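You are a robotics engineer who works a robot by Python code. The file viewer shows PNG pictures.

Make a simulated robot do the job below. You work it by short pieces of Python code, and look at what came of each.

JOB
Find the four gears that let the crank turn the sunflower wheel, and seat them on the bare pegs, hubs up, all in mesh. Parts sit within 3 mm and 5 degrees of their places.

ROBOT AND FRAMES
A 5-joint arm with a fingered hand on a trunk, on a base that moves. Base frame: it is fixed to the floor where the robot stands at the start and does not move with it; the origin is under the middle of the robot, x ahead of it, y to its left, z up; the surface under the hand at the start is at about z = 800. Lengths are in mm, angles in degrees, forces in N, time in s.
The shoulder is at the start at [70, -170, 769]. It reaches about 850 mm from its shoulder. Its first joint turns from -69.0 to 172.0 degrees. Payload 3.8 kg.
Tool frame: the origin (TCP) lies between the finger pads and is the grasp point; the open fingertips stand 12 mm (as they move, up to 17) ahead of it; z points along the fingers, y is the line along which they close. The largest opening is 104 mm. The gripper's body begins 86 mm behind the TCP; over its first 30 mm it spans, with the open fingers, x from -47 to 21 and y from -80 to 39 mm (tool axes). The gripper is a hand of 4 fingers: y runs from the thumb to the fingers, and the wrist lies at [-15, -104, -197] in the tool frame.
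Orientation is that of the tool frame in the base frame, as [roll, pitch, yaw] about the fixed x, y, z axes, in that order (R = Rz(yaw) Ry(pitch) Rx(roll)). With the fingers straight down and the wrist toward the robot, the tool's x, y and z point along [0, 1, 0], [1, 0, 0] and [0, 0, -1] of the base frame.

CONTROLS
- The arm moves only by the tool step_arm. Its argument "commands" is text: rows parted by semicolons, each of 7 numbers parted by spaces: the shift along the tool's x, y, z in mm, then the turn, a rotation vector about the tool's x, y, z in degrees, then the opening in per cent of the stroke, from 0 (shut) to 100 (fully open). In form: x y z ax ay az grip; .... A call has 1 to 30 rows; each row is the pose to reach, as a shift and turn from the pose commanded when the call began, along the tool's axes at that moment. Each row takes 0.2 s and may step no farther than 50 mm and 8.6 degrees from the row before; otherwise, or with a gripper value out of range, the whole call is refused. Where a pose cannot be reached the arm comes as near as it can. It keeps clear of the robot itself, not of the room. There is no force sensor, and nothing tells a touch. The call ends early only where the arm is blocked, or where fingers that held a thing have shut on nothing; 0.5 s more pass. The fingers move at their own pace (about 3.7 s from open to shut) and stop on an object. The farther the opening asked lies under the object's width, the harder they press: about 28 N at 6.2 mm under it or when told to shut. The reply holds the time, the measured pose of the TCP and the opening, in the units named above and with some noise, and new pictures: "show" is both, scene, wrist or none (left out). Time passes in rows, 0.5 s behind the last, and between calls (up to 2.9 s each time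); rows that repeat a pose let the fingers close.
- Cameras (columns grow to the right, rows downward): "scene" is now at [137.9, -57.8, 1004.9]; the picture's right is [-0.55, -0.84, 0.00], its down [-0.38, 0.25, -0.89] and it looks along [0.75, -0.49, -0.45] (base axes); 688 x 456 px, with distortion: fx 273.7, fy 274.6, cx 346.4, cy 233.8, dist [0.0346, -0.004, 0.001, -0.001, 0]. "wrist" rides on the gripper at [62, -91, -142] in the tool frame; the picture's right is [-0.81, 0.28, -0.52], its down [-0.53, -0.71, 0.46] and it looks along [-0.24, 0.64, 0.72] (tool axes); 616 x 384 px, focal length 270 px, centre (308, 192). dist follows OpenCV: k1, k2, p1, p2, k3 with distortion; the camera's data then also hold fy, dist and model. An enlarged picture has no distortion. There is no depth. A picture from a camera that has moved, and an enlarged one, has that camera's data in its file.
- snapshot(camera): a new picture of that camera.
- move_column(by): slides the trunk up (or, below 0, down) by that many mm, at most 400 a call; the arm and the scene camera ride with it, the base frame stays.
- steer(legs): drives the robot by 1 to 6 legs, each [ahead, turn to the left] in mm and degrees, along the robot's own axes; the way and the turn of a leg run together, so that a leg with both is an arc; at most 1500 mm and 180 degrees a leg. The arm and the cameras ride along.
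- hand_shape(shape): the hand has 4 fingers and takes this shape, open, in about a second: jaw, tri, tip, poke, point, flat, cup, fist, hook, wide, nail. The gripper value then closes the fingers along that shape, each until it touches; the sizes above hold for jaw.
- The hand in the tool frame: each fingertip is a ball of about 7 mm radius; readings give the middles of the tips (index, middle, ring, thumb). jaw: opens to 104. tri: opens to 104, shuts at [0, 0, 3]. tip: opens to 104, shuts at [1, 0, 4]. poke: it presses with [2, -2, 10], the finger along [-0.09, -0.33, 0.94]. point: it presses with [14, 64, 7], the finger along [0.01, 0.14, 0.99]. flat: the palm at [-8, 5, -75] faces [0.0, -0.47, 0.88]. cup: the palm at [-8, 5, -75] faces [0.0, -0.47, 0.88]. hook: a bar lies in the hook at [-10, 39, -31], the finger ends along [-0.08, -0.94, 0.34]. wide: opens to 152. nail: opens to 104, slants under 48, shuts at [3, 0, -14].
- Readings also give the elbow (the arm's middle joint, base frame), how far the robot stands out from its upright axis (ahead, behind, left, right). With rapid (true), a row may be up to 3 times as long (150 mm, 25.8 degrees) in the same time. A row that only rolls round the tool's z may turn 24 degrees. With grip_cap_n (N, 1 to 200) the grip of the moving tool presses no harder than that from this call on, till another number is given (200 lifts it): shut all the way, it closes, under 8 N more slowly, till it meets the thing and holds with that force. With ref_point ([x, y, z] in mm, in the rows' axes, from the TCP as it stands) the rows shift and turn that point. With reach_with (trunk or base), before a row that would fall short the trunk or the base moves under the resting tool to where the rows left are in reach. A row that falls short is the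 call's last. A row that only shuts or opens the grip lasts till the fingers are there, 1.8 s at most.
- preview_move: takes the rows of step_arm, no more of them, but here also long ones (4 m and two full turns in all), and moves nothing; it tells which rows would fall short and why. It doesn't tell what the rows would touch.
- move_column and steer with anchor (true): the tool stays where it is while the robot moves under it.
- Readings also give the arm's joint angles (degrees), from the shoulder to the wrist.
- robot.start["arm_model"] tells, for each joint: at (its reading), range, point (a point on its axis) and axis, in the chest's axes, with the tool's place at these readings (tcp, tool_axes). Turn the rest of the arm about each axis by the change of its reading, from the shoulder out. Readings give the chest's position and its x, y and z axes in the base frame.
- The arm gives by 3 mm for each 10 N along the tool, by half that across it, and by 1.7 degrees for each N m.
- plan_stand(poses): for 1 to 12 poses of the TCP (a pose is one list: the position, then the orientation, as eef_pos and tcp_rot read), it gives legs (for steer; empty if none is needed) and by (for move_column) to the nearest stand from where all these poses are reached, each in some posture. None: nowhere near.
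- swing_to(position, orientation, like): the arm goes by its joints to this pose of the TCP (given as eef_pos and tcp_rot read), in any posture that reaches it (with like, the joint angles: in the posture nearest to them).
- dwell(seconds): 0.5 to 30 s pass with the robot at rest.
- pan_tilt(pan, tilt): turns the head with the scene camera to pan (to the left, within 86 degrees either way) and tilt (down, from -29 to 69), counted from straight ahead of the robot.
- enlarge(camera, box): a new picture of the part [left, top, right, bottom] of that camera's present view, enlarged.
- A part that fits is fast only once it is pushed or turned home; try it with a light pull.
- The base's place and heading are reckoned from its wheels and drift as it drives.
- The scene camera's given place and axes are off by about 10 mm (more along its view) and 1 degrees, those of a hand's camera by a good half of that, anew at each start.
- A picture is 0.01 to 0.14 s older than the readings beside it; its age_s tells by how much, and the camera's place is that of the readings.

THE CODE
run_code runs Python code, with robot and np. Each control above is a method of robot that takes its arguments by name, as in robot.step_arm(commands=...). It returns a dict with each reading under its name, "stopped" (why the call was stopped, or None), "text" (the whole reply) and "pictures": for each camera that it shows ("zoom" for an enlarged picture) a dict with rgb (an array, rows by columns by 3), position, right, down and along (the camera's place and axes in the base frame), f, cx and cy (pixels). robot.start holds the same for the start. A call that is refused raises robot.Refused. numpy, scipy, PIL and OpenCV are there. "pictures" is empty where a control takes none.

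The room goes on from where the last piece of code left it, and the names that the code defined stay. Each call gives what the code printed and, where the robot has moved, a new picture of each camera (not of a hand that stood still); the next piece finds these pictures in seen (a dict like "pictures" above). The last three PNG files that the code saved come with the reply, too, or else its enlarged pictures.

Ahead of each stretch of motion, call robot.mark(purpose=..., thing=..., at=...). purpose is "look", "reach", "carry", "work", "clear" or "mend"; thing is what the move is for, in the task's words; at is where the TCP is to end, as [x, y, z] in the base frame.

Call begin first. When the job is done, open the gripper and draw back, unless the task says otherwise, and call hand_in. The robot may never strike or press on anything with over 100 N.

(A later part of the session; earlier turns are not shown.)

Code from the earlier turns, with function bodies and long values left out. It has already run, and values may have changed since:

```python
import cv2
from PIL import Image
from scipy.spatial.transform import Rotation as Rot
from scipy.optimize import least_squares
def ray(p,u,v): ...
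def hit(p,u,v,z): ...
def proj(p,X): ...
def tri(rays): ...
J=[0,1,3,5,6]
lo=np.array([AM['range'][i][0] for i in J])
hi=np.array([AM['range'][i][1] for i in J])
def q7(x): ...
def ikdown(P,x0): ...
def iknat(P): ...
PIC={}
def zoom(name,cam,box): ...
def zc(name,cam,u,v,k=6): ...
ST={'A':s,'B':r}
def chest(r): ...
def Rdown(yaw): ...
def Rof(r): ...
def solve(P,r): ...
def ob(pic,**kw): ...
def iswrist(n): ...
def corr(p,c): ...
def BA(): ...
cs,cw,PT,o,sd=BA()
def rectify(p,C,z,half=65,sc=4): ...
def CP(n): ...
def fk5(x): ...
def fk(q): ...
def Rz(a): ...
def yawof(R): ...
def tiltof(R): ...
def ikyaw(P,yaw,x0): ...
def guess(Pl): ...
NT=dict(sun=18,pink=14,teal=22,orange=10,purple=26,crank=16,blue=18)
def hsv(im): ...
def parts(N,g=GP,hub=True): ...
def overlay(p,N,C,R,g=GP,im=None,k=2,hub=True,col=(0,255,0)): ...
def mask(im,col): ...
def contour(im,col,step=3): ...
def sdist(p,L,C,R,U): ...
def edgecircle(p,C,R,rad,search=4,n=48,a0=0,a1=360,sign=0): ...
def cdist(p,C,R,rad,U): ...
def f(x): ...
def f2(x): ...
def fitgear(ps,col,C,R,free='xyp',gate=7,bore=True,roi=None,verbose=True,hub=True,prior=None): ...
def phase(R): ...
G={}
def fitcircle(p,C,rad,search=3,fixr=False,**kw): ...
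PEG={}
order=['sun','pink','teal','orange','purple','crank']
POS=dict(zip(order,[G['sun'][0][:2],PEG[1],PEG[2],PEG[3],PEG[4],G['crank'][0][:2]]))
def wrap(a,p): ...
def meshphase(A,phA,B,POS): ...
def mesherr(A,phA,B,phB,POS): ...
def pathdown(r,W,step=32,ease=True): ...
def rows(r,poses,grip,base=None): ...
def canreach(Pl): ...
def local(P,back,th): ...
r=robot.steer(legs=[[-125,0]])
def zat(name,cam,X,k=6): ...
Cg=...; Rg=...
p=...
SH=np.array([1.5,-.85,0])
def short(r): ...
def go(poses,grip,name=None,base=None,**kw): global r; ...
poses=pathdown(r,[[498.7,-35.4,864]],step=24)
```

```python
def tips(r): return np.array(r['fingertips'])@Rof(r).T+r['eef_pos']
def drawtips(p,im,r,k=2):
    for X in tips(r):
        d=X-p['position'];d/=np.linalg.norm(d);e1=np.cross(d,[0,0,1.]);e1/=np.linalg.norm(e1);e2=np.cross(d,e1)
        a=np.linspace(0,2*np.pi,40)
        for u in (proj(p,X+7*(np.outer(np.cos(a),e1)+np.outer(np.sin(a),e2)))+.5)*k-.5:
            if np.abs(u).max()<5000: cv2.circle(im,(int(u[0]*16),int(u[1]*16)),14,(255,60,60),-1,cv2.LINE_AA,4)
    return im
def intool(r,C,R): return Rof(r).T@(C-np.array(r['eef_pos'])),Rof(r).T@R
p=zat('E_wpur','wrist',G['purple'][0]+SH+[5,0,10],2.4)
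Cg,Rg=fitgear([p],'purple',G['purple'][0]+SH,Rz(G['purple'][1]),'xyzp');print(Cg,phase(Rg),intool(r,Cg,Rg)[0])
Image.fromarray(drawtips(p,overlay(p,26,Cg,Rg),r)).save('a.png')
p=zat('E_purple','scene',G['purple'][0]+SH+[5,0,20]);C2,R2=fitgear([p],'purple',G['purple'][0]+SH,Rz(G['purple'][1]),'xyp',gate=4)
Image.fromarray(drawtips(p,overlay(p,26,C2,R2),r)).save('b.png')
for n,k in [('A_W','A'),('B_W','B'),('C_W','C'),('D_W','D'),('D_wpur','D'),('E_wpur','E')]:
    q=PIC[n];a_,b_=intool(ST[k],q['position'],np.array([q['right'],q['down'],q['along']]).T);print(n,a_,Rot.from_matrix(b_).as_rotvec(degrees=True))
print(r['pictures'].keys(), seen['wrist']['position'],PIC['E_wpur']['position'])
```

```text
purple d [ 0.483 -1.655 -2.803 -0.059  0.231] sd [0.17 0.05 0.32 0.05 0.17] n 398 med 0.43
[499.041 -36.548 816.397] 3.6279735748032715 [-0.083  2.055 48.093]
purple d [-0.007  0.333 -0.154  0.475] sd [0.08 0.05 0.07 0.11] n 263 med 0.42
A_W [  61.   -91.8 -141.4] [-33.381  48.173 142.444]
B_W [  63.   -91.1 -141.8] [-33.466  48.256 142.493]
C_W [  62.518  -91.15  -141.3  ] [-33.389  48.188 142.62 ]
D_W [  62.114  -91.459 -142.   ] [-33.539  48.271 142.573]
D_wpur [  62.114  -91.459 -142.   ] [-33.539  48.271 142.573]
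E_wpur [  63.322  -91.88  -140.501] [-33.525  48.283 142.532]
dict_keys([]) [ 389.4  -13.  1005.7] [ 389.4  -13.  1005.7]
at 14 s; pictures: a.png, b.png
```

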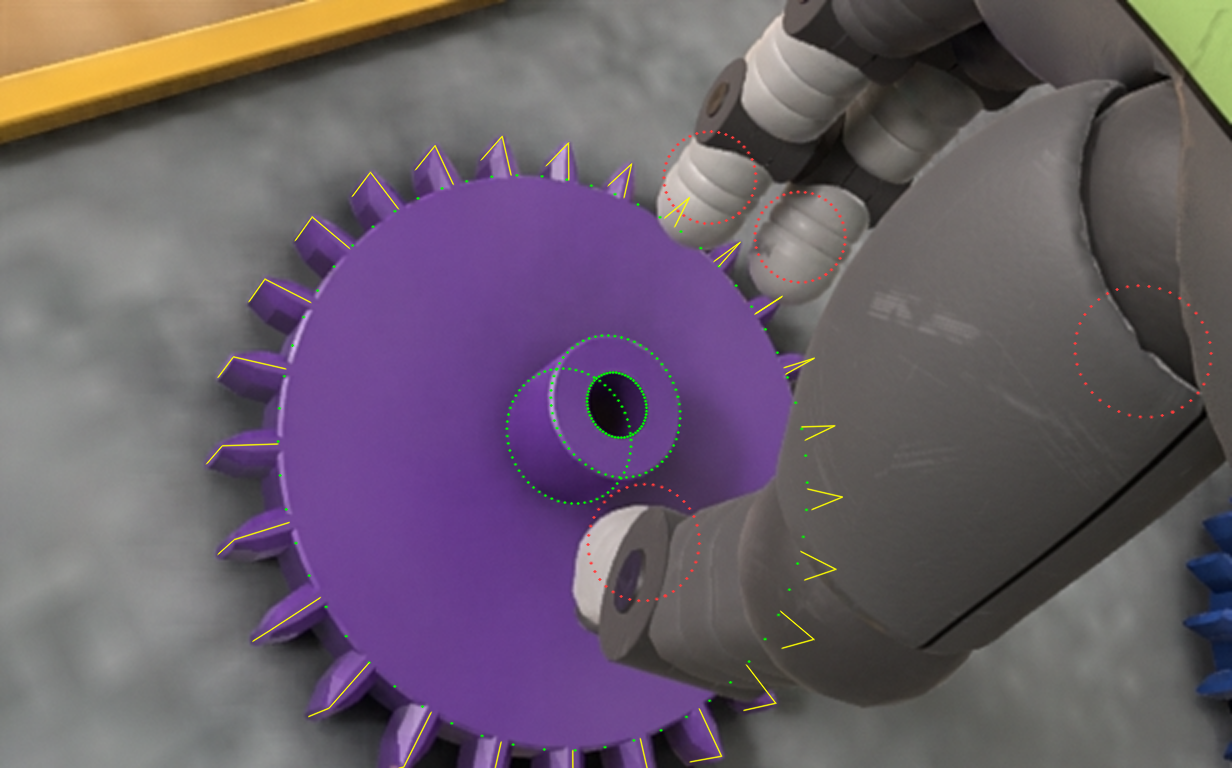

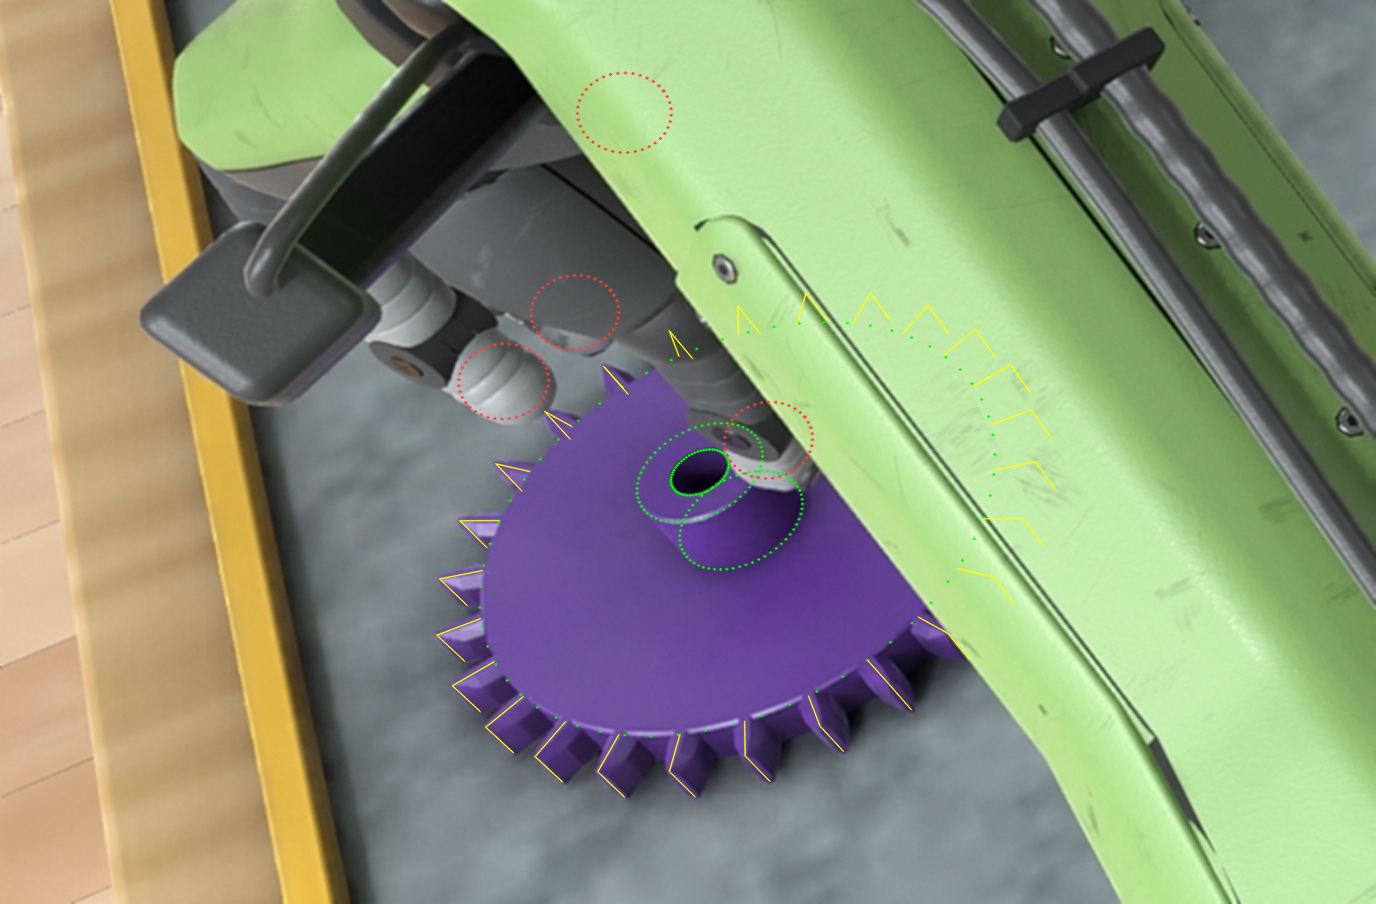

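```python
_o=[];_r=[]
def addmount(k,q):
    a_,b_=intool(k,q['position'],np.array([q['right'],q['down'],q['along']]).T);_o.append(a_);_r.append(b_)
for n,k in [('A_W','A'),('B_W','B'),('C_W','C'),('D_W','D'),('E_wpur','E')]: addmount(ST[k],PIC[n])
MO=np.mean(_o,0);MR=Rot.from_matrix(np.array(_r)).mean().as_matrix();print(MO)
def toolof(q):
    R=Rot.from_matrix(np.array([q['right'],q['down'],q['along']]).T).as_matrix()@MR.T
    return np.array(q['position'])-R@MO,R
def now():
    """tool pose as the hand camera's place gives it; written into a copy of the readings"""
    global r
    P,R=toolof(robot.snapshot(camera='wrist')['pictures']['wrist'])
    r=dict(r);r['eef_pos']=P.tolist();r['tcp_rot']=Rot.from_matrix(R).as_euler('xyz',degrees=True).tolist();return P,R
print(now()[0],r['tcp_rot'])
poses=pathdown(r,[[498.3,-35.4,832.3]],step=11)
go(poses+[poses[-1]]*2,[40]*len(poses)+[0,0],'F',grip_cap_n=15)
print(now()[0],r['tcp_rot'])
p=zat('F_wpur','wrist',G['purple'][0]+SH+[0,5,0],2.1)
Cg,Rg=fitgear([p],'purple',np.array([499,-36.5,816.4]),Rz(G['purple'][1]),'xyzabp',bore=False);print(Cg,phase(Rg),intool(r,Cg,Rg)[0])
Image.fromarray(drawtips(p,overlay(p,26,Cg,Rg),r)).save('a.png')
p=zat('F_purple','scene',G['purple'][0]+SH+[5,0,20]);C2,R2=fitgear([p],'purple',G['purple'][0]+SH,Rz(G['purple'][1]),'xyp',gate=4,bore=False)
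Image.fromarray(drawtips(p,overlay(p,26,C2,R2),r)).save('b.png')
```

```text
[  62.391  -91.478 -141.4  ]
[496.796 -36.659 863.71 ] [-179.7473139727352, -0.17263732430045844, 111.87109265196234]
rows 4 worst ik 0.00 end q [ 32.4 -12.8  89.3 -86.7 -18.1] yaw 21.5
stopped None | eef [498.9, -34.5, 832.4] [179.6, 0.1, 111.3] fk [500.8 -35.3 833.4] w 14.6 chest [-122.2, -0.4, 1168.8] 
 tips [[8.9, 14.3, 4.3], [-9.6, 11.8, 4.1], [-23.9, -7.3, -61.8], [0.1, -17.6, 2.9]] q [32.6, -12.8, 0.0, 89.0, 0.0, -86.2, -18.1]
[499.248 -32.873 833.868] [179.57411293418596, -0.014499202162292219, 111.51676975216317]
purple d [-1.029  1.844  1.006 -0.33   0.74   1.421  0.362] sd [0.15 0.05 0.27 0.16 0.2  0.07 0.14] n 344 med 0.36
[497.971 -34.656 817.406] 5.107600990007505 [-1.194 -1.965 16.448]
purple d [-0.632 -0.24   1.308  0.494] sd [0.1  0.06 0.08 0.13] n 174 med 0.35
at 18 s; pictures: scene, wrist, a.png, b.png
```

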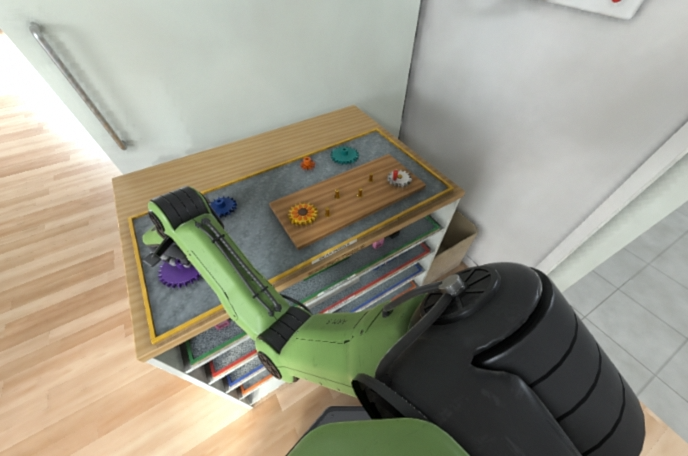

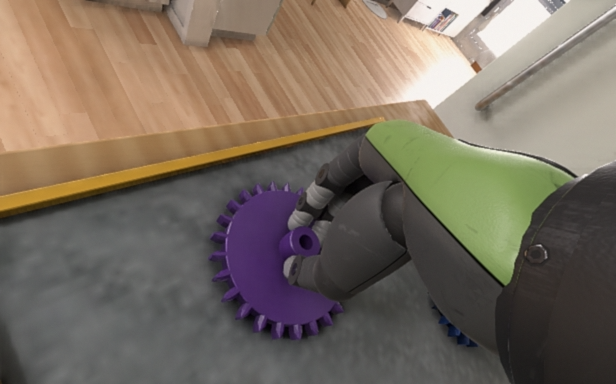

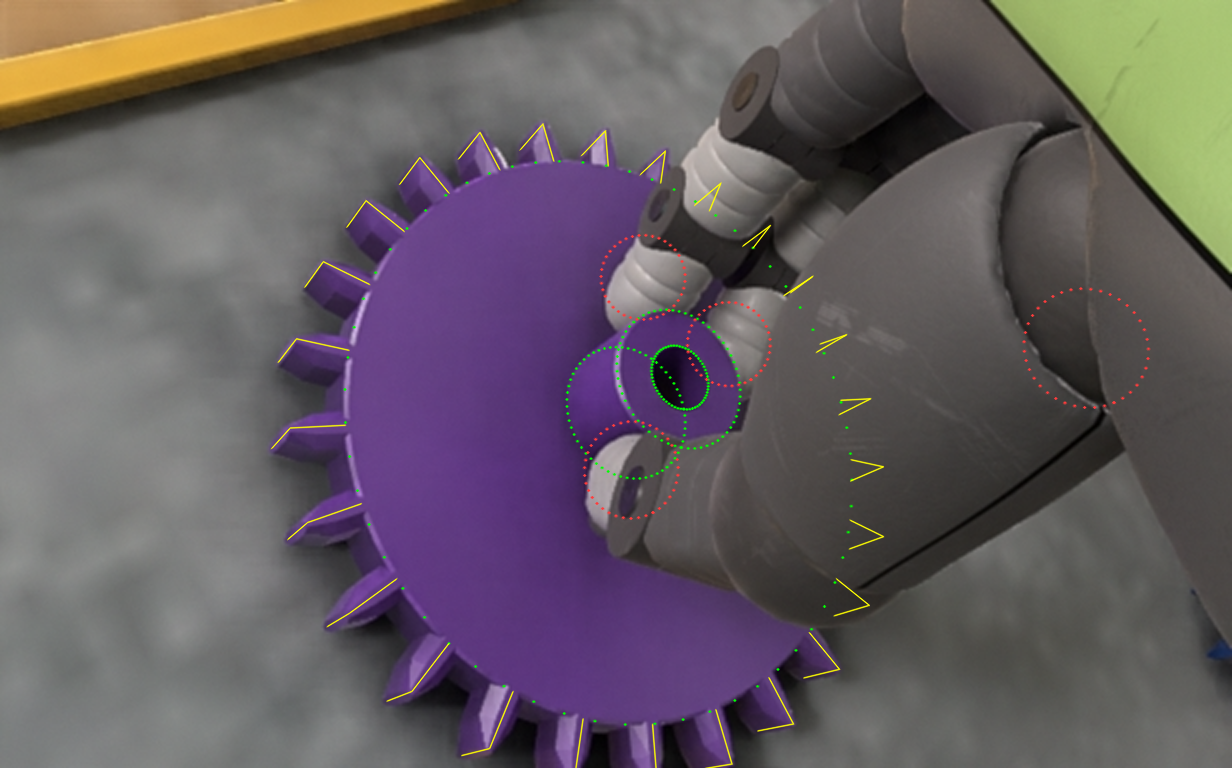

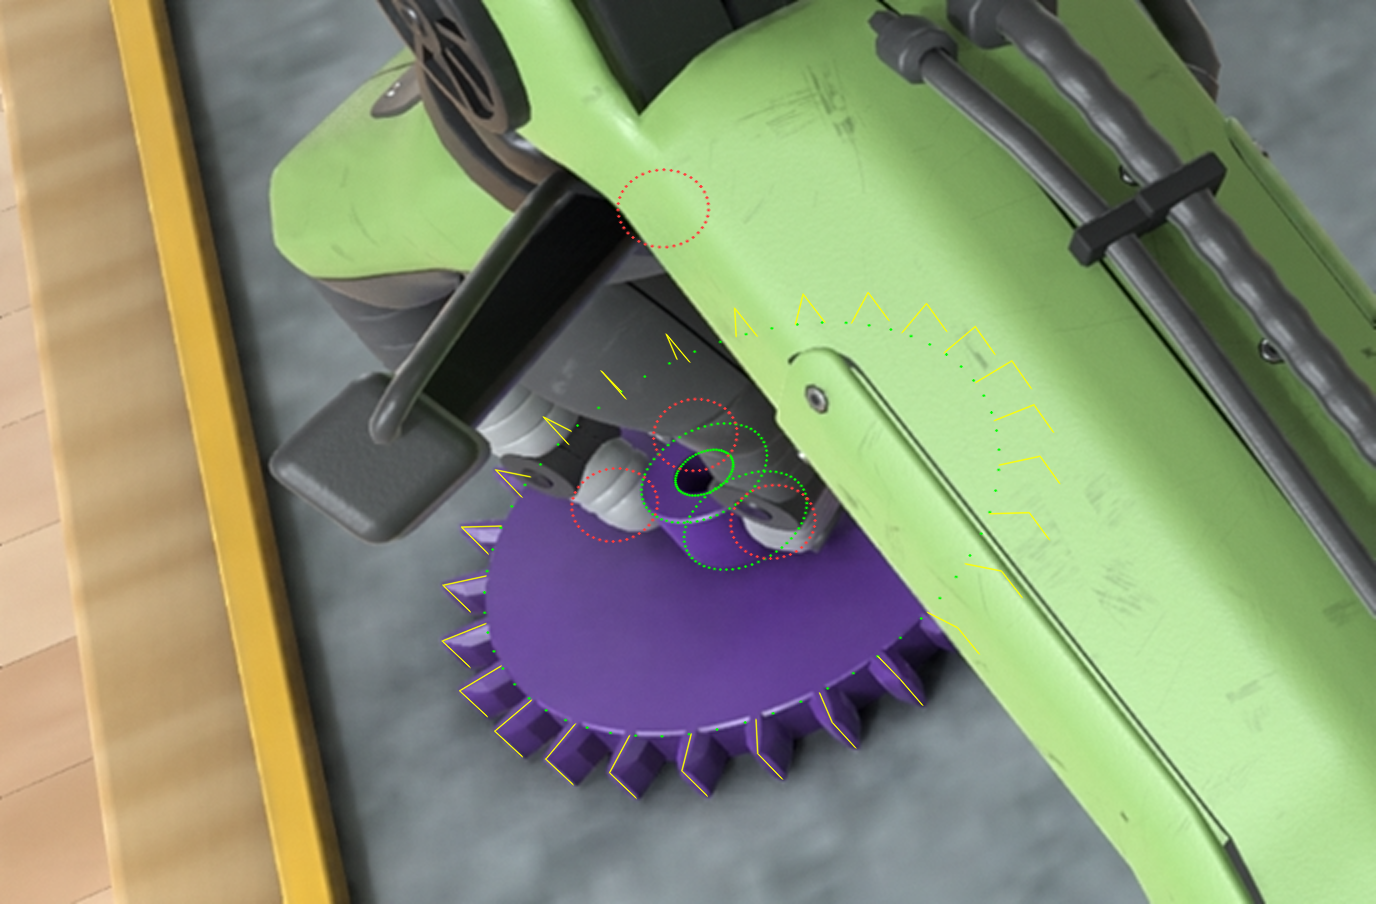

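```python
def est():
    c,Rc=chest(ST_last());k=ST_last();p,R=fk(k['joint angles']);P3,R3=toolof(robot.snapshot(camera='wrist')['pictures']['wrist'])
    return (2*np.array(k['eef_pos'])+(c+Rc@p)+P3)/4,Rot.from_matrix([Rof(k),Rc@R,R3]).mean().as_matrix()
r=ST['F']
def ST_last(): return r
CMD=(np.array([499.7,-33.9,833.1]),Rot.from_euler('xyz',[179.72,.13,111.45],degrees=True).as_matrix())
print(est()[0])
CH=np.array([-122.4,-.35,0])
def yawat(P,H):
    Pl=np.array(P)-CH-[0,0,H];x,e,y=ikdown(Pl,guess(Pl));return y,e,x
for H in range(1150,1340,15):
    y,e,x=yawat(np.r_[POS['purple']+SH[:2]+[1.2,-2],858],H);e2=yawat(np.r_[POS['purple']+SH[:2],895],H)[1]
    y0,e0,x0_=yawat(np.r_[G['pink'][0][:2]+SH[:2],833],min(H,1215))
    y1,e1,x1=yawat(np.r_[POS['pink']+SH[:2]+[2,-1],858],H);e3=yawat(np.r_[POS['pink']+SH[:2],885],H)[1]
    print(H,'purple yaw %.1f err %.1f q6 %.0f e %.1f %.1f'%(y,wrap(y-16.4-5.3,360/26),x[3],e,e2),'| pink yaw %.1f err %.1f e %.1f %.1f %.1f elbow %.0f'%(y1,wrap(G['pink'][1]+y1-y0-1.3,360/14),e0,e1,e3,x0_[2]))
```

```text
[499.457 -34.287 833.021]
1150 purple yaw -91.1 err -2.1 q6 -105 e 0.0 0.0 | pink yaw -56.9 err -0.7 e 0.0 0.0 9.1 elbow 44
1165 purple yaw -90.9 err -1.8 q6 -104 e 0.0 0.0 | pink yaw -56.1 err 0.1 e 0.0 0.0 1.0 elbow 41
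1180 purple yaw -90.4 err -1.4 q6 -101 e 0.0 0.0 | pink yaw -55.2 err 1.1 e 0.0 0.0 0.0 elbow 39
1195 purple yaw -89.8 err -0.7 q6 -99 e 0.0 0.0 | pink yaw -54.2 err 2.2 e 0.0 0.0 0.0 elbow 36
1210 purple yaw -88.9 err 0.2 q6 -97 e 0.0 0.0 | pink yaw -53.1 err 3.4 e 0.0 0.0 0.0 elbow 32
1225 purple yaw -87.8 err 1.3 q6 -94 e 0.0 0.0 | pink yaw -51.9 err 4.7 e 0.0 0.0 0.0 elbow 30
1240 purple yaw -86.5 err 2.6 q6 -91 e 0.0 0.0 | pink yaw -50.6 err 6.0 e 0.0 0.0 0.0 elbow 30
1255 purple yaw -85.0 err 4.0 q6 -88 e 0.0 0.0 | pink yaw -49.3 err 7.3 e 0.0 0.0 0.0 elbow 30
1270 purple yaw -83.4 err 5.7 q6 -85 e 0.0 0.0 | pink yaw -47.9 err 8.7 e 0.0 0.0 0.0 elbow 30
1285 purple yaw -81.6 err -6.3 q6 -82 e 0.0 0.0 | pink yaw -46.4 err 10.1 e 0.0 0.0 0.0 elbow 30
1300 purple yaw -79.6 err -4.4 q6 -79 e 0.0 0.0 | pink yaw -45.0 err 11.6 e 0.0 0.0 0.0 elbow 30
1315 purple yaw -77.5 err -2.3 q6 -75 e 0.0 0.0 | pink yaw -43.5 err -12.7 e 0.0 0.0 0.0 elbow 30
1330 purple yaw -75.4 err -0.1 q6 -71 e 0.0 0.0 | pink yaw -42.1 err -11.2 e 0.0 0.0 0.0 elbow 30
at 18 s; pictures: none, as the robot has not moved
```

```python
tgt=np.r_[POS['purple']+SH[:2]+[1.2,-2],849]
robot.mark(purpose='carry',thing='purple gear',at=tgt.round(1).tolist())
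r=robot.move_column(by=25);short(r);ST['G']=r
CMD=(CMD[0]+[0,0,25],CMD[1])
def toolcam(name):
    """a wrist picture with the camera given in the tool frame"""
    q=dict(PIC[name]);q['position']=MO.copy();q['right'],q['down'],q['along']=MR.T;return corr(q,cw)
def wz(name,Xt,k):
    q=dict(robot.snapshot(camera='wrist')['pictures']['wrist']);PIC['_']=q;u,v=proj(toolcam('_'),Xt)[0];zc(name,'wrist',u,v,k)['cam']='wrist';return toolcam(name)
FL=Rdown(0)
def lev(p):
    """tool-frame camera -> z-up frame of a level tool with yaw 0"""
    q=dict(p)
    for k in('position','right','down','along'): q[k]=FL@p[k]
    return q
def inhand(name,col,C,R,k=2.1,free='xyzabp',save='a.png'):
    p=lev(wz(name,FL.T@C,k));C,R=fitgear([p],col,C,R,free,gate=6)
    print(' in hand (fwd,left,up)',C,'axis lean deg',np.degrees(R[:2,2]),'phase %.2f'%phase(R))
    if save: Image.fromarray(overlay(p,NT[col],C,R)).save(save)
    return C,R
IH=fitgear([lev(toolcam('F_wpur'))],'purple',np.array([-2,-1.2,-16.4]),Rz(-16.4),'xyzabp');print(IH[0],np.degrees(IH[1][:2,2]),phase(IH[1]))
IH=inhand('G_w','purple',*IH)
```

```text
stopped None | eef [499.1, -35.2, 856.8] [179.7, 0.1, 111.4] fk [499.7 -34.7 856.7] w 13.7 chest [-123.1, -0.2, 1193.9] 
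 tips [[8.7, 13.0, 4.8], [-8.5, 12.2, 4.3], [-26.0, -4.5, -65.6], [-0.8, -15.4, 2.7]] q [32.6, -12.8, 0.0, 88.7, 0.0, -86.1, -18.1]
purple d [-0.032 -0.006  0.029  0.111  1.225  0.021  0.354] sd [0.12 0.08 0.25 0.16 0.16 0.06 0.14] n 392 med 0.37
[ -2.032  -1.206 -16.371] [ 1.225 -0.111] -16.378867610509115
purple d [-0.207  0.083  0.14  -2.605  0.584  0.792 -0.056] sd [0.11 0.08 0.23 0.16 0.16 0.06 0.13] n 422 med 0.35
 in hand (fwd,left,up) [ -2.238  -1.123 -16.231] axis lean deg [1.809 2.492] phase -15.62
at 19 s; pictures: scene, wrist, a.png
```

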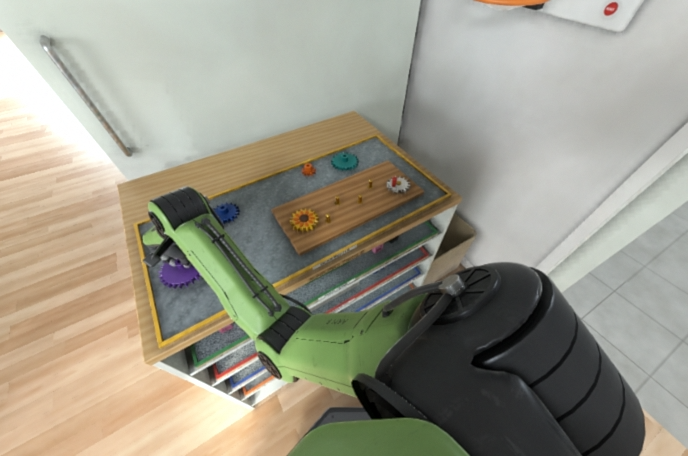

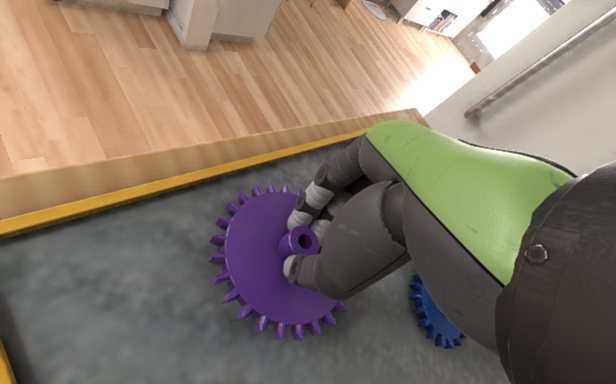

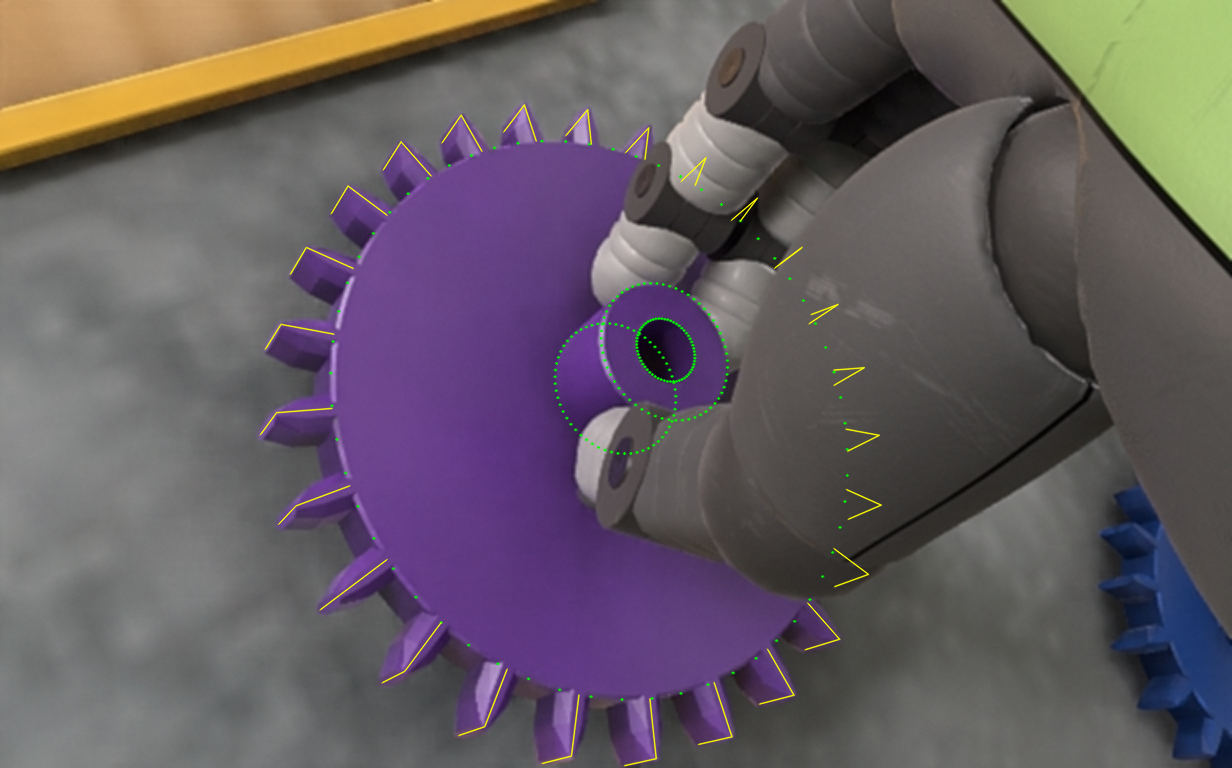

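```python
def chest(r):
    return np.r_[CH[:2],r['chest position'][2]],CHR
CHR=np.array(r['chest axes']).T;CHR=Rot.from_matrix(CHR).as_matrix()
def ikaxis(Pl,x0,ref=np.zeros(3),axis=np.array([0,0,1.]),down=np.array([0,0,-1.])):
    def f(x):
        p,R=fk5(x);return np.r_[p+R@ref-Pl,300*(R@axis-down)]
    o=least_squares(f,np.clip(x0,lo+.01,hi-.01),bounds=(lo,hi));return o.x,np.linalg.norm(o.fun)
def path(W,step=32,axis=None,ease=True,rad=25):
    """poses from the commanded pose along the rounded polyline W (TCP); 'axis' (tool frame) ends plumb"""
    c,Rc=chest(r);P0,R0=CMD;W=np.vstack([P0,W]).astype(float)
    a0=R0.T@[0,0,-1.];a1=np.array([0,0,1.]) if axis is None else np.array(axis)
    for _ in range(3 if len(W)>2 else 0):
        Q=[W[0]]
        for i in range(1,len(W)-1):
            for j in (i-1,i+1):
                d=W[j]-W[i];Q.append(W[i]+d*min(.3,rad/np.linalg.norm(d)))
        W=np.array(Q+[W[-1]])
    L=np.r_[0,np.cumsum(np.linalg.norm(np.diff(W,axis=0),axis=1))]
    def at(ts):
        x=np.array(r['joint angles'])[J];out=[];worst=0
        for t in ts:
            P=np.array([np.interp(t*L[-1],L,W[:,k]) for k in range(3)]);a=a0*(1-t)+a1*t
            x,e=ikaxis(Rc.T@(P-c),x,axis=a/np.linalg.norm(a),down=Rc.T@[0,0,-1.]);out.append((P,Rc@fk5(x)[1]));worst=max(worst,e)
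        return out,worst,x
    tt=np.linspace(0,1,41);o_,_,_=at(tt)
    cost=np.r_[0,np.cumsum([max(L[-1]/40/step,np.degrees(Rot.from_matrix(a[1].T@b[1]).magnitude())/7.5) for a,b in zip(o_,o_[1:])])]
    n=min(30,max(1,int(np.ceil(cost[-1]*(1.32 if ease else 1)))));t=np.arange(1,n+1)/n
    if ease:t=.45*t+.55*(1-np.cos(np.pi*t))/2
    out,worst,x=at(np.interp(t*cost[-1],cost,tt))
    print('rows',n,'worst ik %.2f'%worst,'end q',x.round(1),'yaw %.1f'%yawof(out[-1][1]))
    return out
def go(poses,grip,name=None,**kw):
    global r,CMD
    cmd=rows(r,poses,grip,CMD);t=robot.preview_move(commands=cmd)['text'].split('\n')[0]
    if not t.startswith('every row'): print('NOT MOVED:',t);return False
    r=robot.step_arm(commands=cmd,**kw);short(r);CMD=poses[-1]
    P,R=est();print(' est',P,'est-cmd',P-CMD[0],Rot.from_matrix(R@CMD[1].T).as_rotvec(degrees=True))
    if name: ST[name]=r
    return True
# board as the head camera sees it from this trunk height, before the arm covers it
for n,X in [('G_sun',[390,-420,830]),('G_crank',[370,-600,830]),('G_gears',[520,-570,830])]: zat(n,'scene',np.array(X,float))
poses=path([[498,-70,902],[450,-400,905],[tgt[0],tgt[1],893]],step=42)
go(poses,0,'H')
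Image.fromarray(np.vstack([PIC['G_crank']['rgb'],PIC['G_gears']['rgb']])).save('a.png')
```

```text
rows 21 worst ik 0.00 end q [  32.7   42.    78.3 -104.3   69.4] yaw -90.8
stopped None | eef [387.0, -562.6, 891.4] [-179.8, -0.1, -0.6] fk [ 387.1 -561.4  892.1] w 13.6 chest [-123.2, -0.4, 1193.9] 
 tips [[8.0, 13.7, 3.3], [-8.8, 12.1, 4.4], [-26.0, -4.5, -65.6], [-0.8, -15.4, 2.7]] q [33.1, 41.9, 0.0, 77.5, 0.0, -103.7, 69.1]
 est [ 386.714 -562.379  892.125] est-cmd [ 1.724 -2.012 -0.875] [ 0.168 -0.06   0.249]
at 23 s; pictures: scene, wrist, a.png
```

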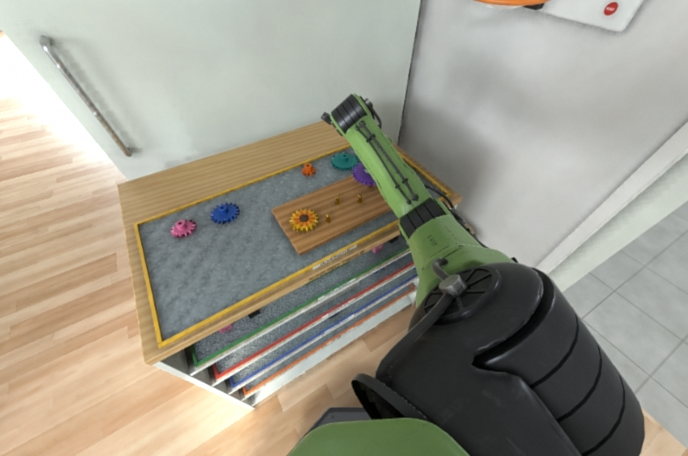

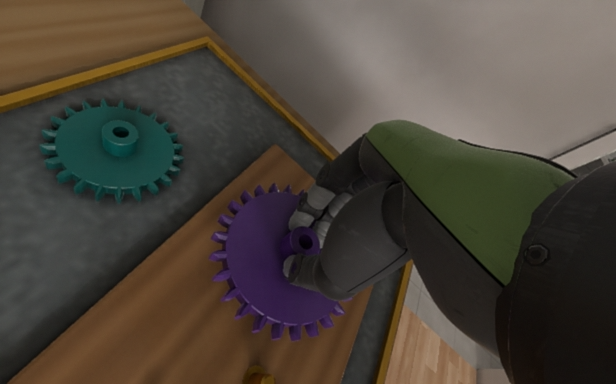

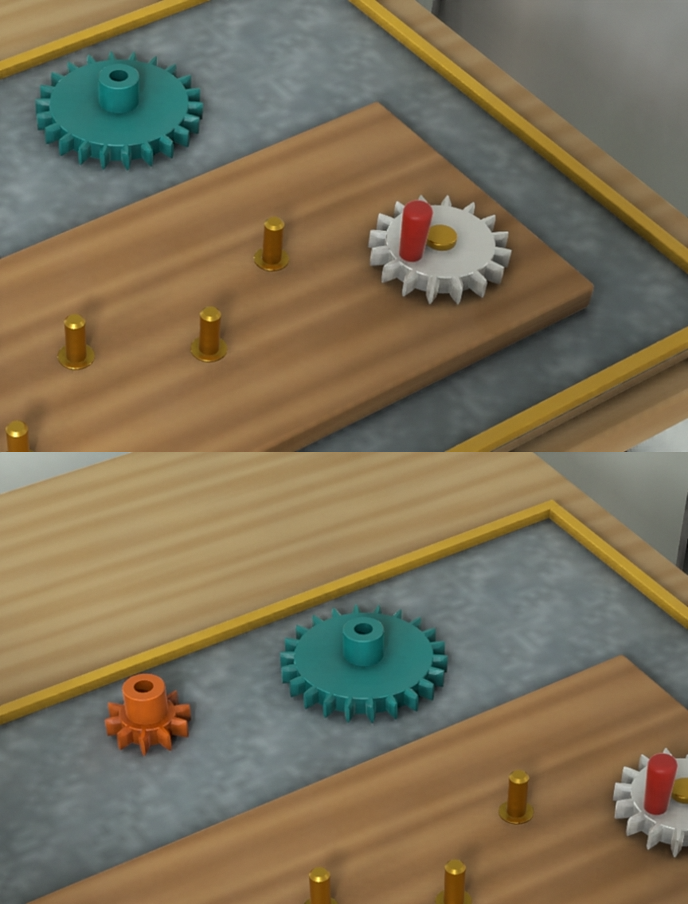

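```python
PIC['H_W']=seen['wrist'];PIC['H_S']=seen['scene']
def bright(im,g=.6): return (255*(im/255.)**g).astype(np.uint8)
IH=inhand('H_w','purple',*IH,save=None)
p=zat('H_teal','wrist',G['teal'][0]+SH,3.2)
Cg,Rg=fitgear([p],'teal',G['teal'][0]+SH,Rz(G['teal'][1]),'xyzp',gate=8);print(Cg,phase(Rg))
im1=overlay(p,22,Cg,Rg,k=1)
p=zat('H_p3','wrist',np.r_[POS['orange'],835]+SH,6)
p2=zat('H_corner','wrist',hit(CP('G_crank'),378,102,824),6)
Image.fromarray(bright(np.vstack([np.hstack([overlay(lev(toolcam('H_w')),26,*IH,k=1),im1]),np.hstack([p['rgb'],p2['rgb']])]))).save('a.png')
print(proj(p,np.r_[POS['orange'],824.4]+SH),proj(p,np.r_[POS['orange'],848.6]+SH),proj(p2,hit(CP('G_crank'),378,102,824)))
p=zat('H_s','scene',np.r_[POS['purple']+[10,40],850])
P,R=est();Cw=P+R@FL.T@IH[0];Rw=R@FL.T@IH[1];print(Cw,phase(Rw))
Cs,Rs=fitgear([p],'purple',Cw+[0,0,2.5],Rw,'xyp',bore=False,gate=4);print(Cs,phase(Rs))
Image.fromarray(overlay(p,26,Cs,Rs)).save('b.png')
```

```text
purple d [-0.24  -0.539  0.258  0.871  0.061 -2.223 -1.185] sd [0.11 0.09 0.23 0.17 0.16 0.06 0.14] n 407 med 0.36
 in hand (fwd,left,up) [ -2.478  -1.662 -15.973] axis lean deg [1.87  1.622] phase -17.82
teal d [-3.372  1.924 -1.398  0.151  0.044] sd [0.1  0.13 0.25 0.03 0.14] n 618 med 0.54
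[ 533.294 -598.149  817.802] -6.293485653652208
[[272.594 336.988]] [[357.226 348.297]] [[308.775 194.368]]
[ 385.094 -559.837  876.158] -108.42114798726482
purple d [ 1.339 -2.14   0.203  0.197] sd [0.16 0.16 0.15 0.17] n 117 med 0.45
[ 386.433 -561.977  878.658] -108.21850806035671
at 23 s; pictures: a.png, b.png
```

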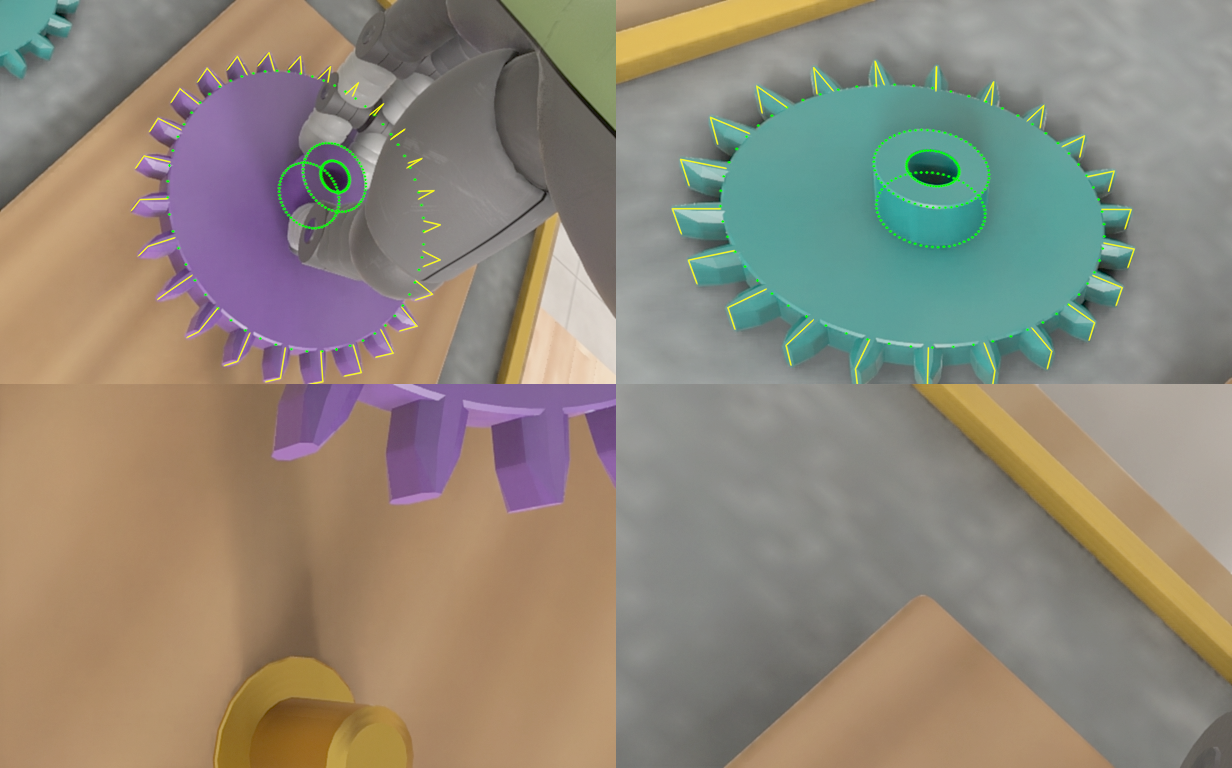

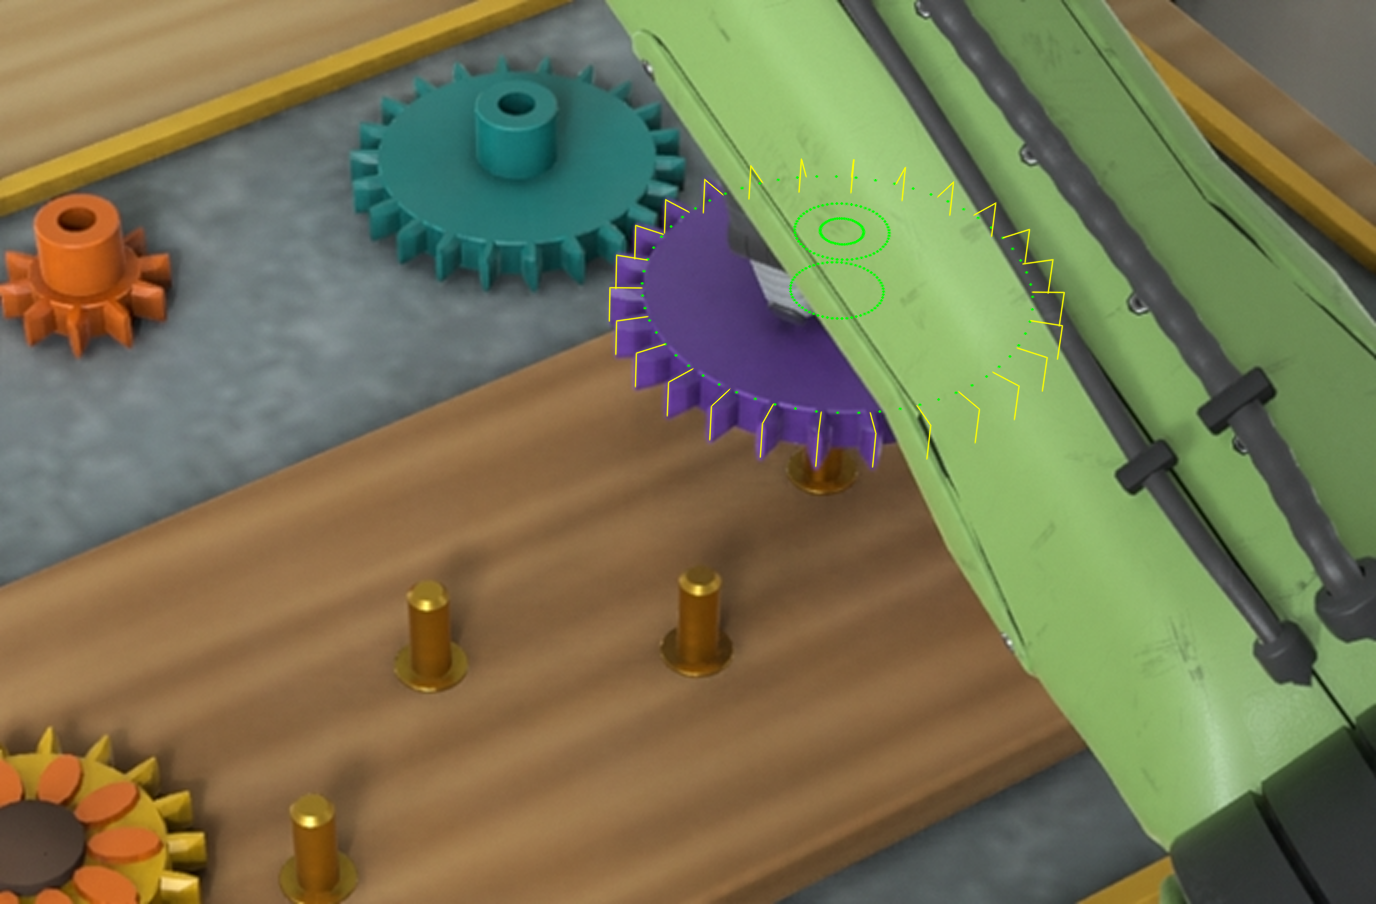

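```python
def mask(im,col):
    h=hsv(cv2.GaussianBlur(np.ascontiguousarray(im),(0,0),.7));Hh,S,V=h[...,0]*2,h[...,1]/255,h[...,2];ch=S*V/np.clip(np.median(V)/125,.35,1)
    dh=lambda c:np.abs((Hh-c+180)%360-180)
    m=dict(purple=lambda:(dh(285)<45)&(S>.25)&(ch>12),pink=lambda:(dh(335)<24)&(S>.27)&(ch>20),teal=lambda:(dh(170)<32)&(S>.34)&(ch>12),
           orange=lambda:(dh(16)<12)&(S>.66)&(ch>35),blue=lambda:(dh(218)<20)&(S>.42)&(ch>18),sun=lambda:(dh(44)<12)&(S>.68)&(ch>30),crank=lambda:(S<.24)&(V>70))[col]()
    return m.astype(np.uint8)
MAP={}
def pegfit(p,C):
    az=np.degrees(np.arctan2(*(C[:2]-p['position'][:2])[::-1]));return fitcircle(p,C,9.0,a0=az+45,a1=az+315)[0]
for i,k in enumerate(order[1:5]):
    xs=[pegfit(CP(n),np.r_[POS[k],824.4]+SH) for n in (['D_sun','G_sun']+(['D_crank','G_crank'] if i else [])+(['H_s'] if i in(1,2) else []))]
    MAP['b%d'%(i+1)]=np.r_[np.mean(xs,0)[:2],824.4];print(k,MAP['b%d'%(i+1)],np.std(xs,0))
for col,pics in [('teal',['D_gears','G_gears','G_crank','H_s']),('orange',['D_gears','G_gears']),('sun',['D_sun','G_sun']),('crank',['D_crank','G_crank'])]:
    hub=col not in('sun','crank');Cg,Rg=fitgear([CP(n) for n in pics],col,G[col][0]+SH,Rz(G[col][1]),bore=hub,hub=hub,gate=3);MAP[col]=Cg;MAP[col+'_ph']=phase(Rg)
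MAP['corner']=np.mean([hit(CP('G_crank'),377.5,101.5,823.5),hit(CP('G_gears'),624,204,823.5),hit(CP('C_crank'),396,7.5,823.5)+SH],0);print(MAP['corner'],hit(CP('C_crank'),396,7.5,823.5)+SH)
def moved(p,d,c0):
    q=dict(p);Rr=Rot.from_rotvec(np.radians(d[3:])).as_matrix();q['position']=p['position']+d[:3]
    for k in('right','down','along'):q[k]=Rr@p[k]
    return q
def register(p,feats,srot=.25):
    """feats: (map point, point as found with the uncorrected camera, sigma mm)"""
    o=p['position']
    def f(d):
        Rr=Rot.from_rotvec(np.radians(d[3:])).as_matrix();res=[]
        for X,Y,sg,sd in feats:
            v=Rr@(Y-o);e=o+d[:3]+v-X;u=v/np.linalg.norm(v);res+=list((e-u*(e@u))/sg)+[e@u/sd]
        return np.r_[res,d[3:]/srot,d[:3]/5]
    oo=least_squares(f,np.zeros(6));print('reg',oo.x,'res',np.linalg.norm(oo.fun[:-6].reshape(-1,4),axis=1));return oo.x
p=CP('H_p3');xb=fitcircle(p,hit(p,289,357,824.4),9,8,a0=-170,a1=40);xt=fitcircle(p,hit(p,375,368,848.6),3.2,4);print(xb,xt)
im=bright(cv2.resize(p['rgb'],None,fx=2,fy=2))
def drawc(p,im,C,rad,k=2):
    a=np.linspace(0,2*np.pi,60)
    for u in (proj(p,C+rad*np.c_[np.cos(a),np.sin(a),0*a])+.5)*k-.5: cv2.circle(im,(int(u[0]*16),int(u[1]*16)),14,(0,255,255),-1,cv2.LINE_AA,4)
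drawc(p,im,np.r_[xb[0][:2],824.4],xb[0][2]);drawc(p,im,np.r_[xt[0][:2],848.6],xt[0][2]);drawc(p,im,np.r_[xb[0][:2],824.4],4.8);drawc(p,im,np.r_[xt[0][:2],846.8],4.8);Image.fromarray(im).save('a.png')
Ct,Rt=fitgear([CP('H_teal')],'teal',np.array([533.3,-598.1,817.8]),Rz(-6.3),'xyzp')
d=register(p,[(MAP['teal'],Ct,.3,2),(MAP['b3'],np.r_[xb[0][:2],824.4],.3,99),(MAP['b3']+[0,0,24.2],np.r_[xt[0][:2],848.6],.3,99),(MAP['corner'],hit(CP('H_corner'),307.5,211,823.5),.6,99)])
pw=moved(CP('H_w'),d,None)
C1,R1=fitgear([pw],'purple',Cs,Rs,'xyzabp',gate=5);print(C1,np.degrees(R1[:2,2]),phase(R1))
C2,R2=fitgear([pw,CP('H_s')],'purple',C1,R1,'xyzabp',gate=4,bore=False);print(C2,np.degrees(R2[:2,2]),phase(R2))
print('bore bottom - peg',C1-10*R1[:,2]-MAP['b4'],C2-10*R2[:,2]-MAP['b4'])
```

```text
pink [ 373.213 -374.339  824.4  ] [0.022 0.002 0.054]
teal [ 404.197 -440.048  824.4  ] [0.085 0.115 0.018]
orange [ 362.117 -489.09   824.4  ] [0.157 0.188 0.15 ]
purple [ 383.46  -558.381  824.4  ] [0.083 0.077 0.049]
teal d [-0.127 -0.371 -0.046  0.402] sd [0.06 0.06 0.07 0.06] n 895 med 0.45
orange d [ 0.189 -0.352  0.525 -0.704] sd [0.1  0.09 0.4  0.13] n 292 med 0.44
sun d [ 0.113 -0.288 -0.069  1.139] sd [0.08 0.06 0.1  0.1 ] n 410 med 0.69
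crank d [-0.011 -0.209  0.067  0.735] sd [0.06 0.08 0.11 0.08] n 304 med 0.26
[ 428.223 -697.999  823.5  ] [ 428.654 -698.028  823.5  ]
(array([ 359.106, -487.4  ,    8.53 ]), 41, np.float64(0.3871925461134749)) (array([ 359.222, -487.801,    3.389]), 23, np.float64(1.1616452001592208))
teal d [ 0.04  -0.102 -0.073  0.012  0.242] sd [0.1  0.12 0.23 0.03 0.13] n 619 med 0.51
reg [ 3.294 -1.14   1.285 -0.167 -0.056 -0.23 ] res [0.38  0.65  0.548 1.207]
purple d [ 0.813  0.243  0.461 -0.264  0.031 -0.409 -0.498] sd [0.09 0.11 0.23 0.16 0.17 0.06 0.13] n 418 med 0.37
[ 387.247 -561.734  879.119] [ 1.574 -1.791] -108.63127864801523
purple d [-0.38  -0.437 -0.936 -0.227 -0.091  0.075 -0.033] sd [0.06 0.07 0.14 0.19 0.16 0.06 0.1 ] n 492 med 0.45
[ 386.867 -562.172  878.183] [ 1.482 -1.564] -108.55773019534153
bore bottom - peg [ 3.512 -3.041 44.728] [ 3.148 -3.518 43.791]
at 23 s; pictures: a.png
```

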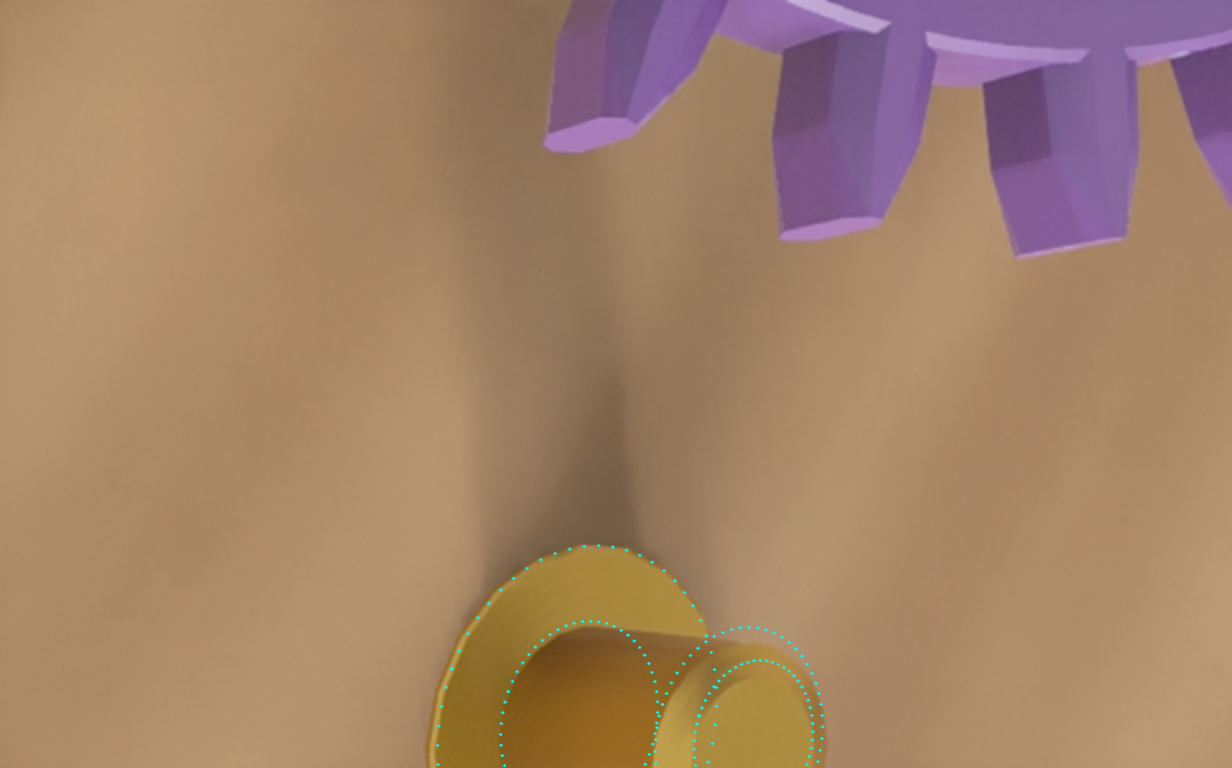

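```python
POS=dict(zip(order,[MAP['sun'][:2]]+[MAP['b%d'%i][:2] for i in(1,2,3,4)]+[MAP['crank'][:2]]))
ph={'sun':MAP['sun_ph']}
for a_,b_ in zip(order,order[1:]): ph[b_]=meshphase(a_,ph[a_],b_,POS)
ph2={'crank':MAP['crank_ph']}
for a_,b_ in zip(order[::-1],order[-2::-1]): ph2[b_]=meshphase(a_,ph2[a_],b_,POS)
print({k:(round(ph[k],1),round(ph2[k],1)) for k in order})
def gearpose(rel,B,phi=None,H=None,wphi=3.,quiet=False):
    """tool pose (command frame) that puts the held gear's bore mouth at B, its phase at phi, as plumb as can be"""
    ref,Rrel=rel;c,Rc=chest(r)
    if H is not None:c=np.r_[c[:2],H]
    def f(x):
        p,R=fk5(x);p=c+Rc@p;R=Rc@R;Rg=R@Rrel
        return np.r_[10*(p+R@ref-B),np.degrees(Rg[:2,2]),0 if phi is None else wphi*wrap(phase(Rg)-phi,360)]
    o=least_squares(f,np.clip(np.array(r['joint angles'])[J],lo+.01,hi-.01),bounds=(lo,hi));p,R=fk5(o.x);Rg=Rc@R@Rrel
    if not quiet: print('H %.0f lean %s phase %.1f tool tilt %.1f yaw %.1f q %s'%(c[2],np.degrees(Rg[:2,2]).round(1),phase(Rg),tiltof(Rc@R),yawof(Rc@R),o.x.round(1)))
    return c+Rc@p,Rc@R
def relof(C,R): return CMD[1].T@(C-10*R[:,2]-CMD[0]),CMD[1].T@R
rel=relof(C2,R2);phi=phase(R2)+wrap(ph2['purple']-.3-phase(R2),360/26);print(phi)
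B=MAP['b4']+[0,0,12]
for H in [None,1215,1235]:
    gearpose(rel,B,None,H);gearpose(rel,B,phi,H)
```

```text
{'sun': (np.float64(13.4), np.float64(-4.4)), 'pink': (np.float64(0.7), np.float64(-2.2)), 'teal': (np.float64(-0.0), np.float64(1.8)), 'orange': (np.float64(-4.0), np.float64(-7.9)), 'purple': (np.float64(4.5), np.float64(6.0)), 'crank': (np.float64(-10.2), np.float64(9.8))}
-105.08391065461758
H 1194 lean [ 0. -0.] phase -107.5 tool tilt 2.2 yaw -89.8 q [ 27.3  41.4  80.1 -99.8  73. ]
H 1194 lean [0.5 0.7] phase -105.1 tool tilt 2.5 yaw -87.4 q [ 26.6  41.6  81.  -98.9  71.2]
H 1215 lean [-0.  0.] phase -106.1 tool tilt 2.2 yaw -88.4 q [ 25.5  40.7  78.7 -96.3  73.3]
H 1215 lean [0.2 0.3] phase -105.1 tool tilt 2.3 yaw -87.4 q [ 25.2  40.8  79.1 -95.9  72.5]
H 1235 lean [ 0. -0.] phase -104.4 tool tilt 2.2 yaw -86.7 q [ 23.9  40.1  77.2 -92.6  73.2]
H 1235 lean [-0.1 -0.2] phase -105.1 tool tilt 2.1 yaw -87.4 q [ 24.1  40.   77.  -92.8  73.6]
at 23 s; pictures: none, as the robot has not moved
```

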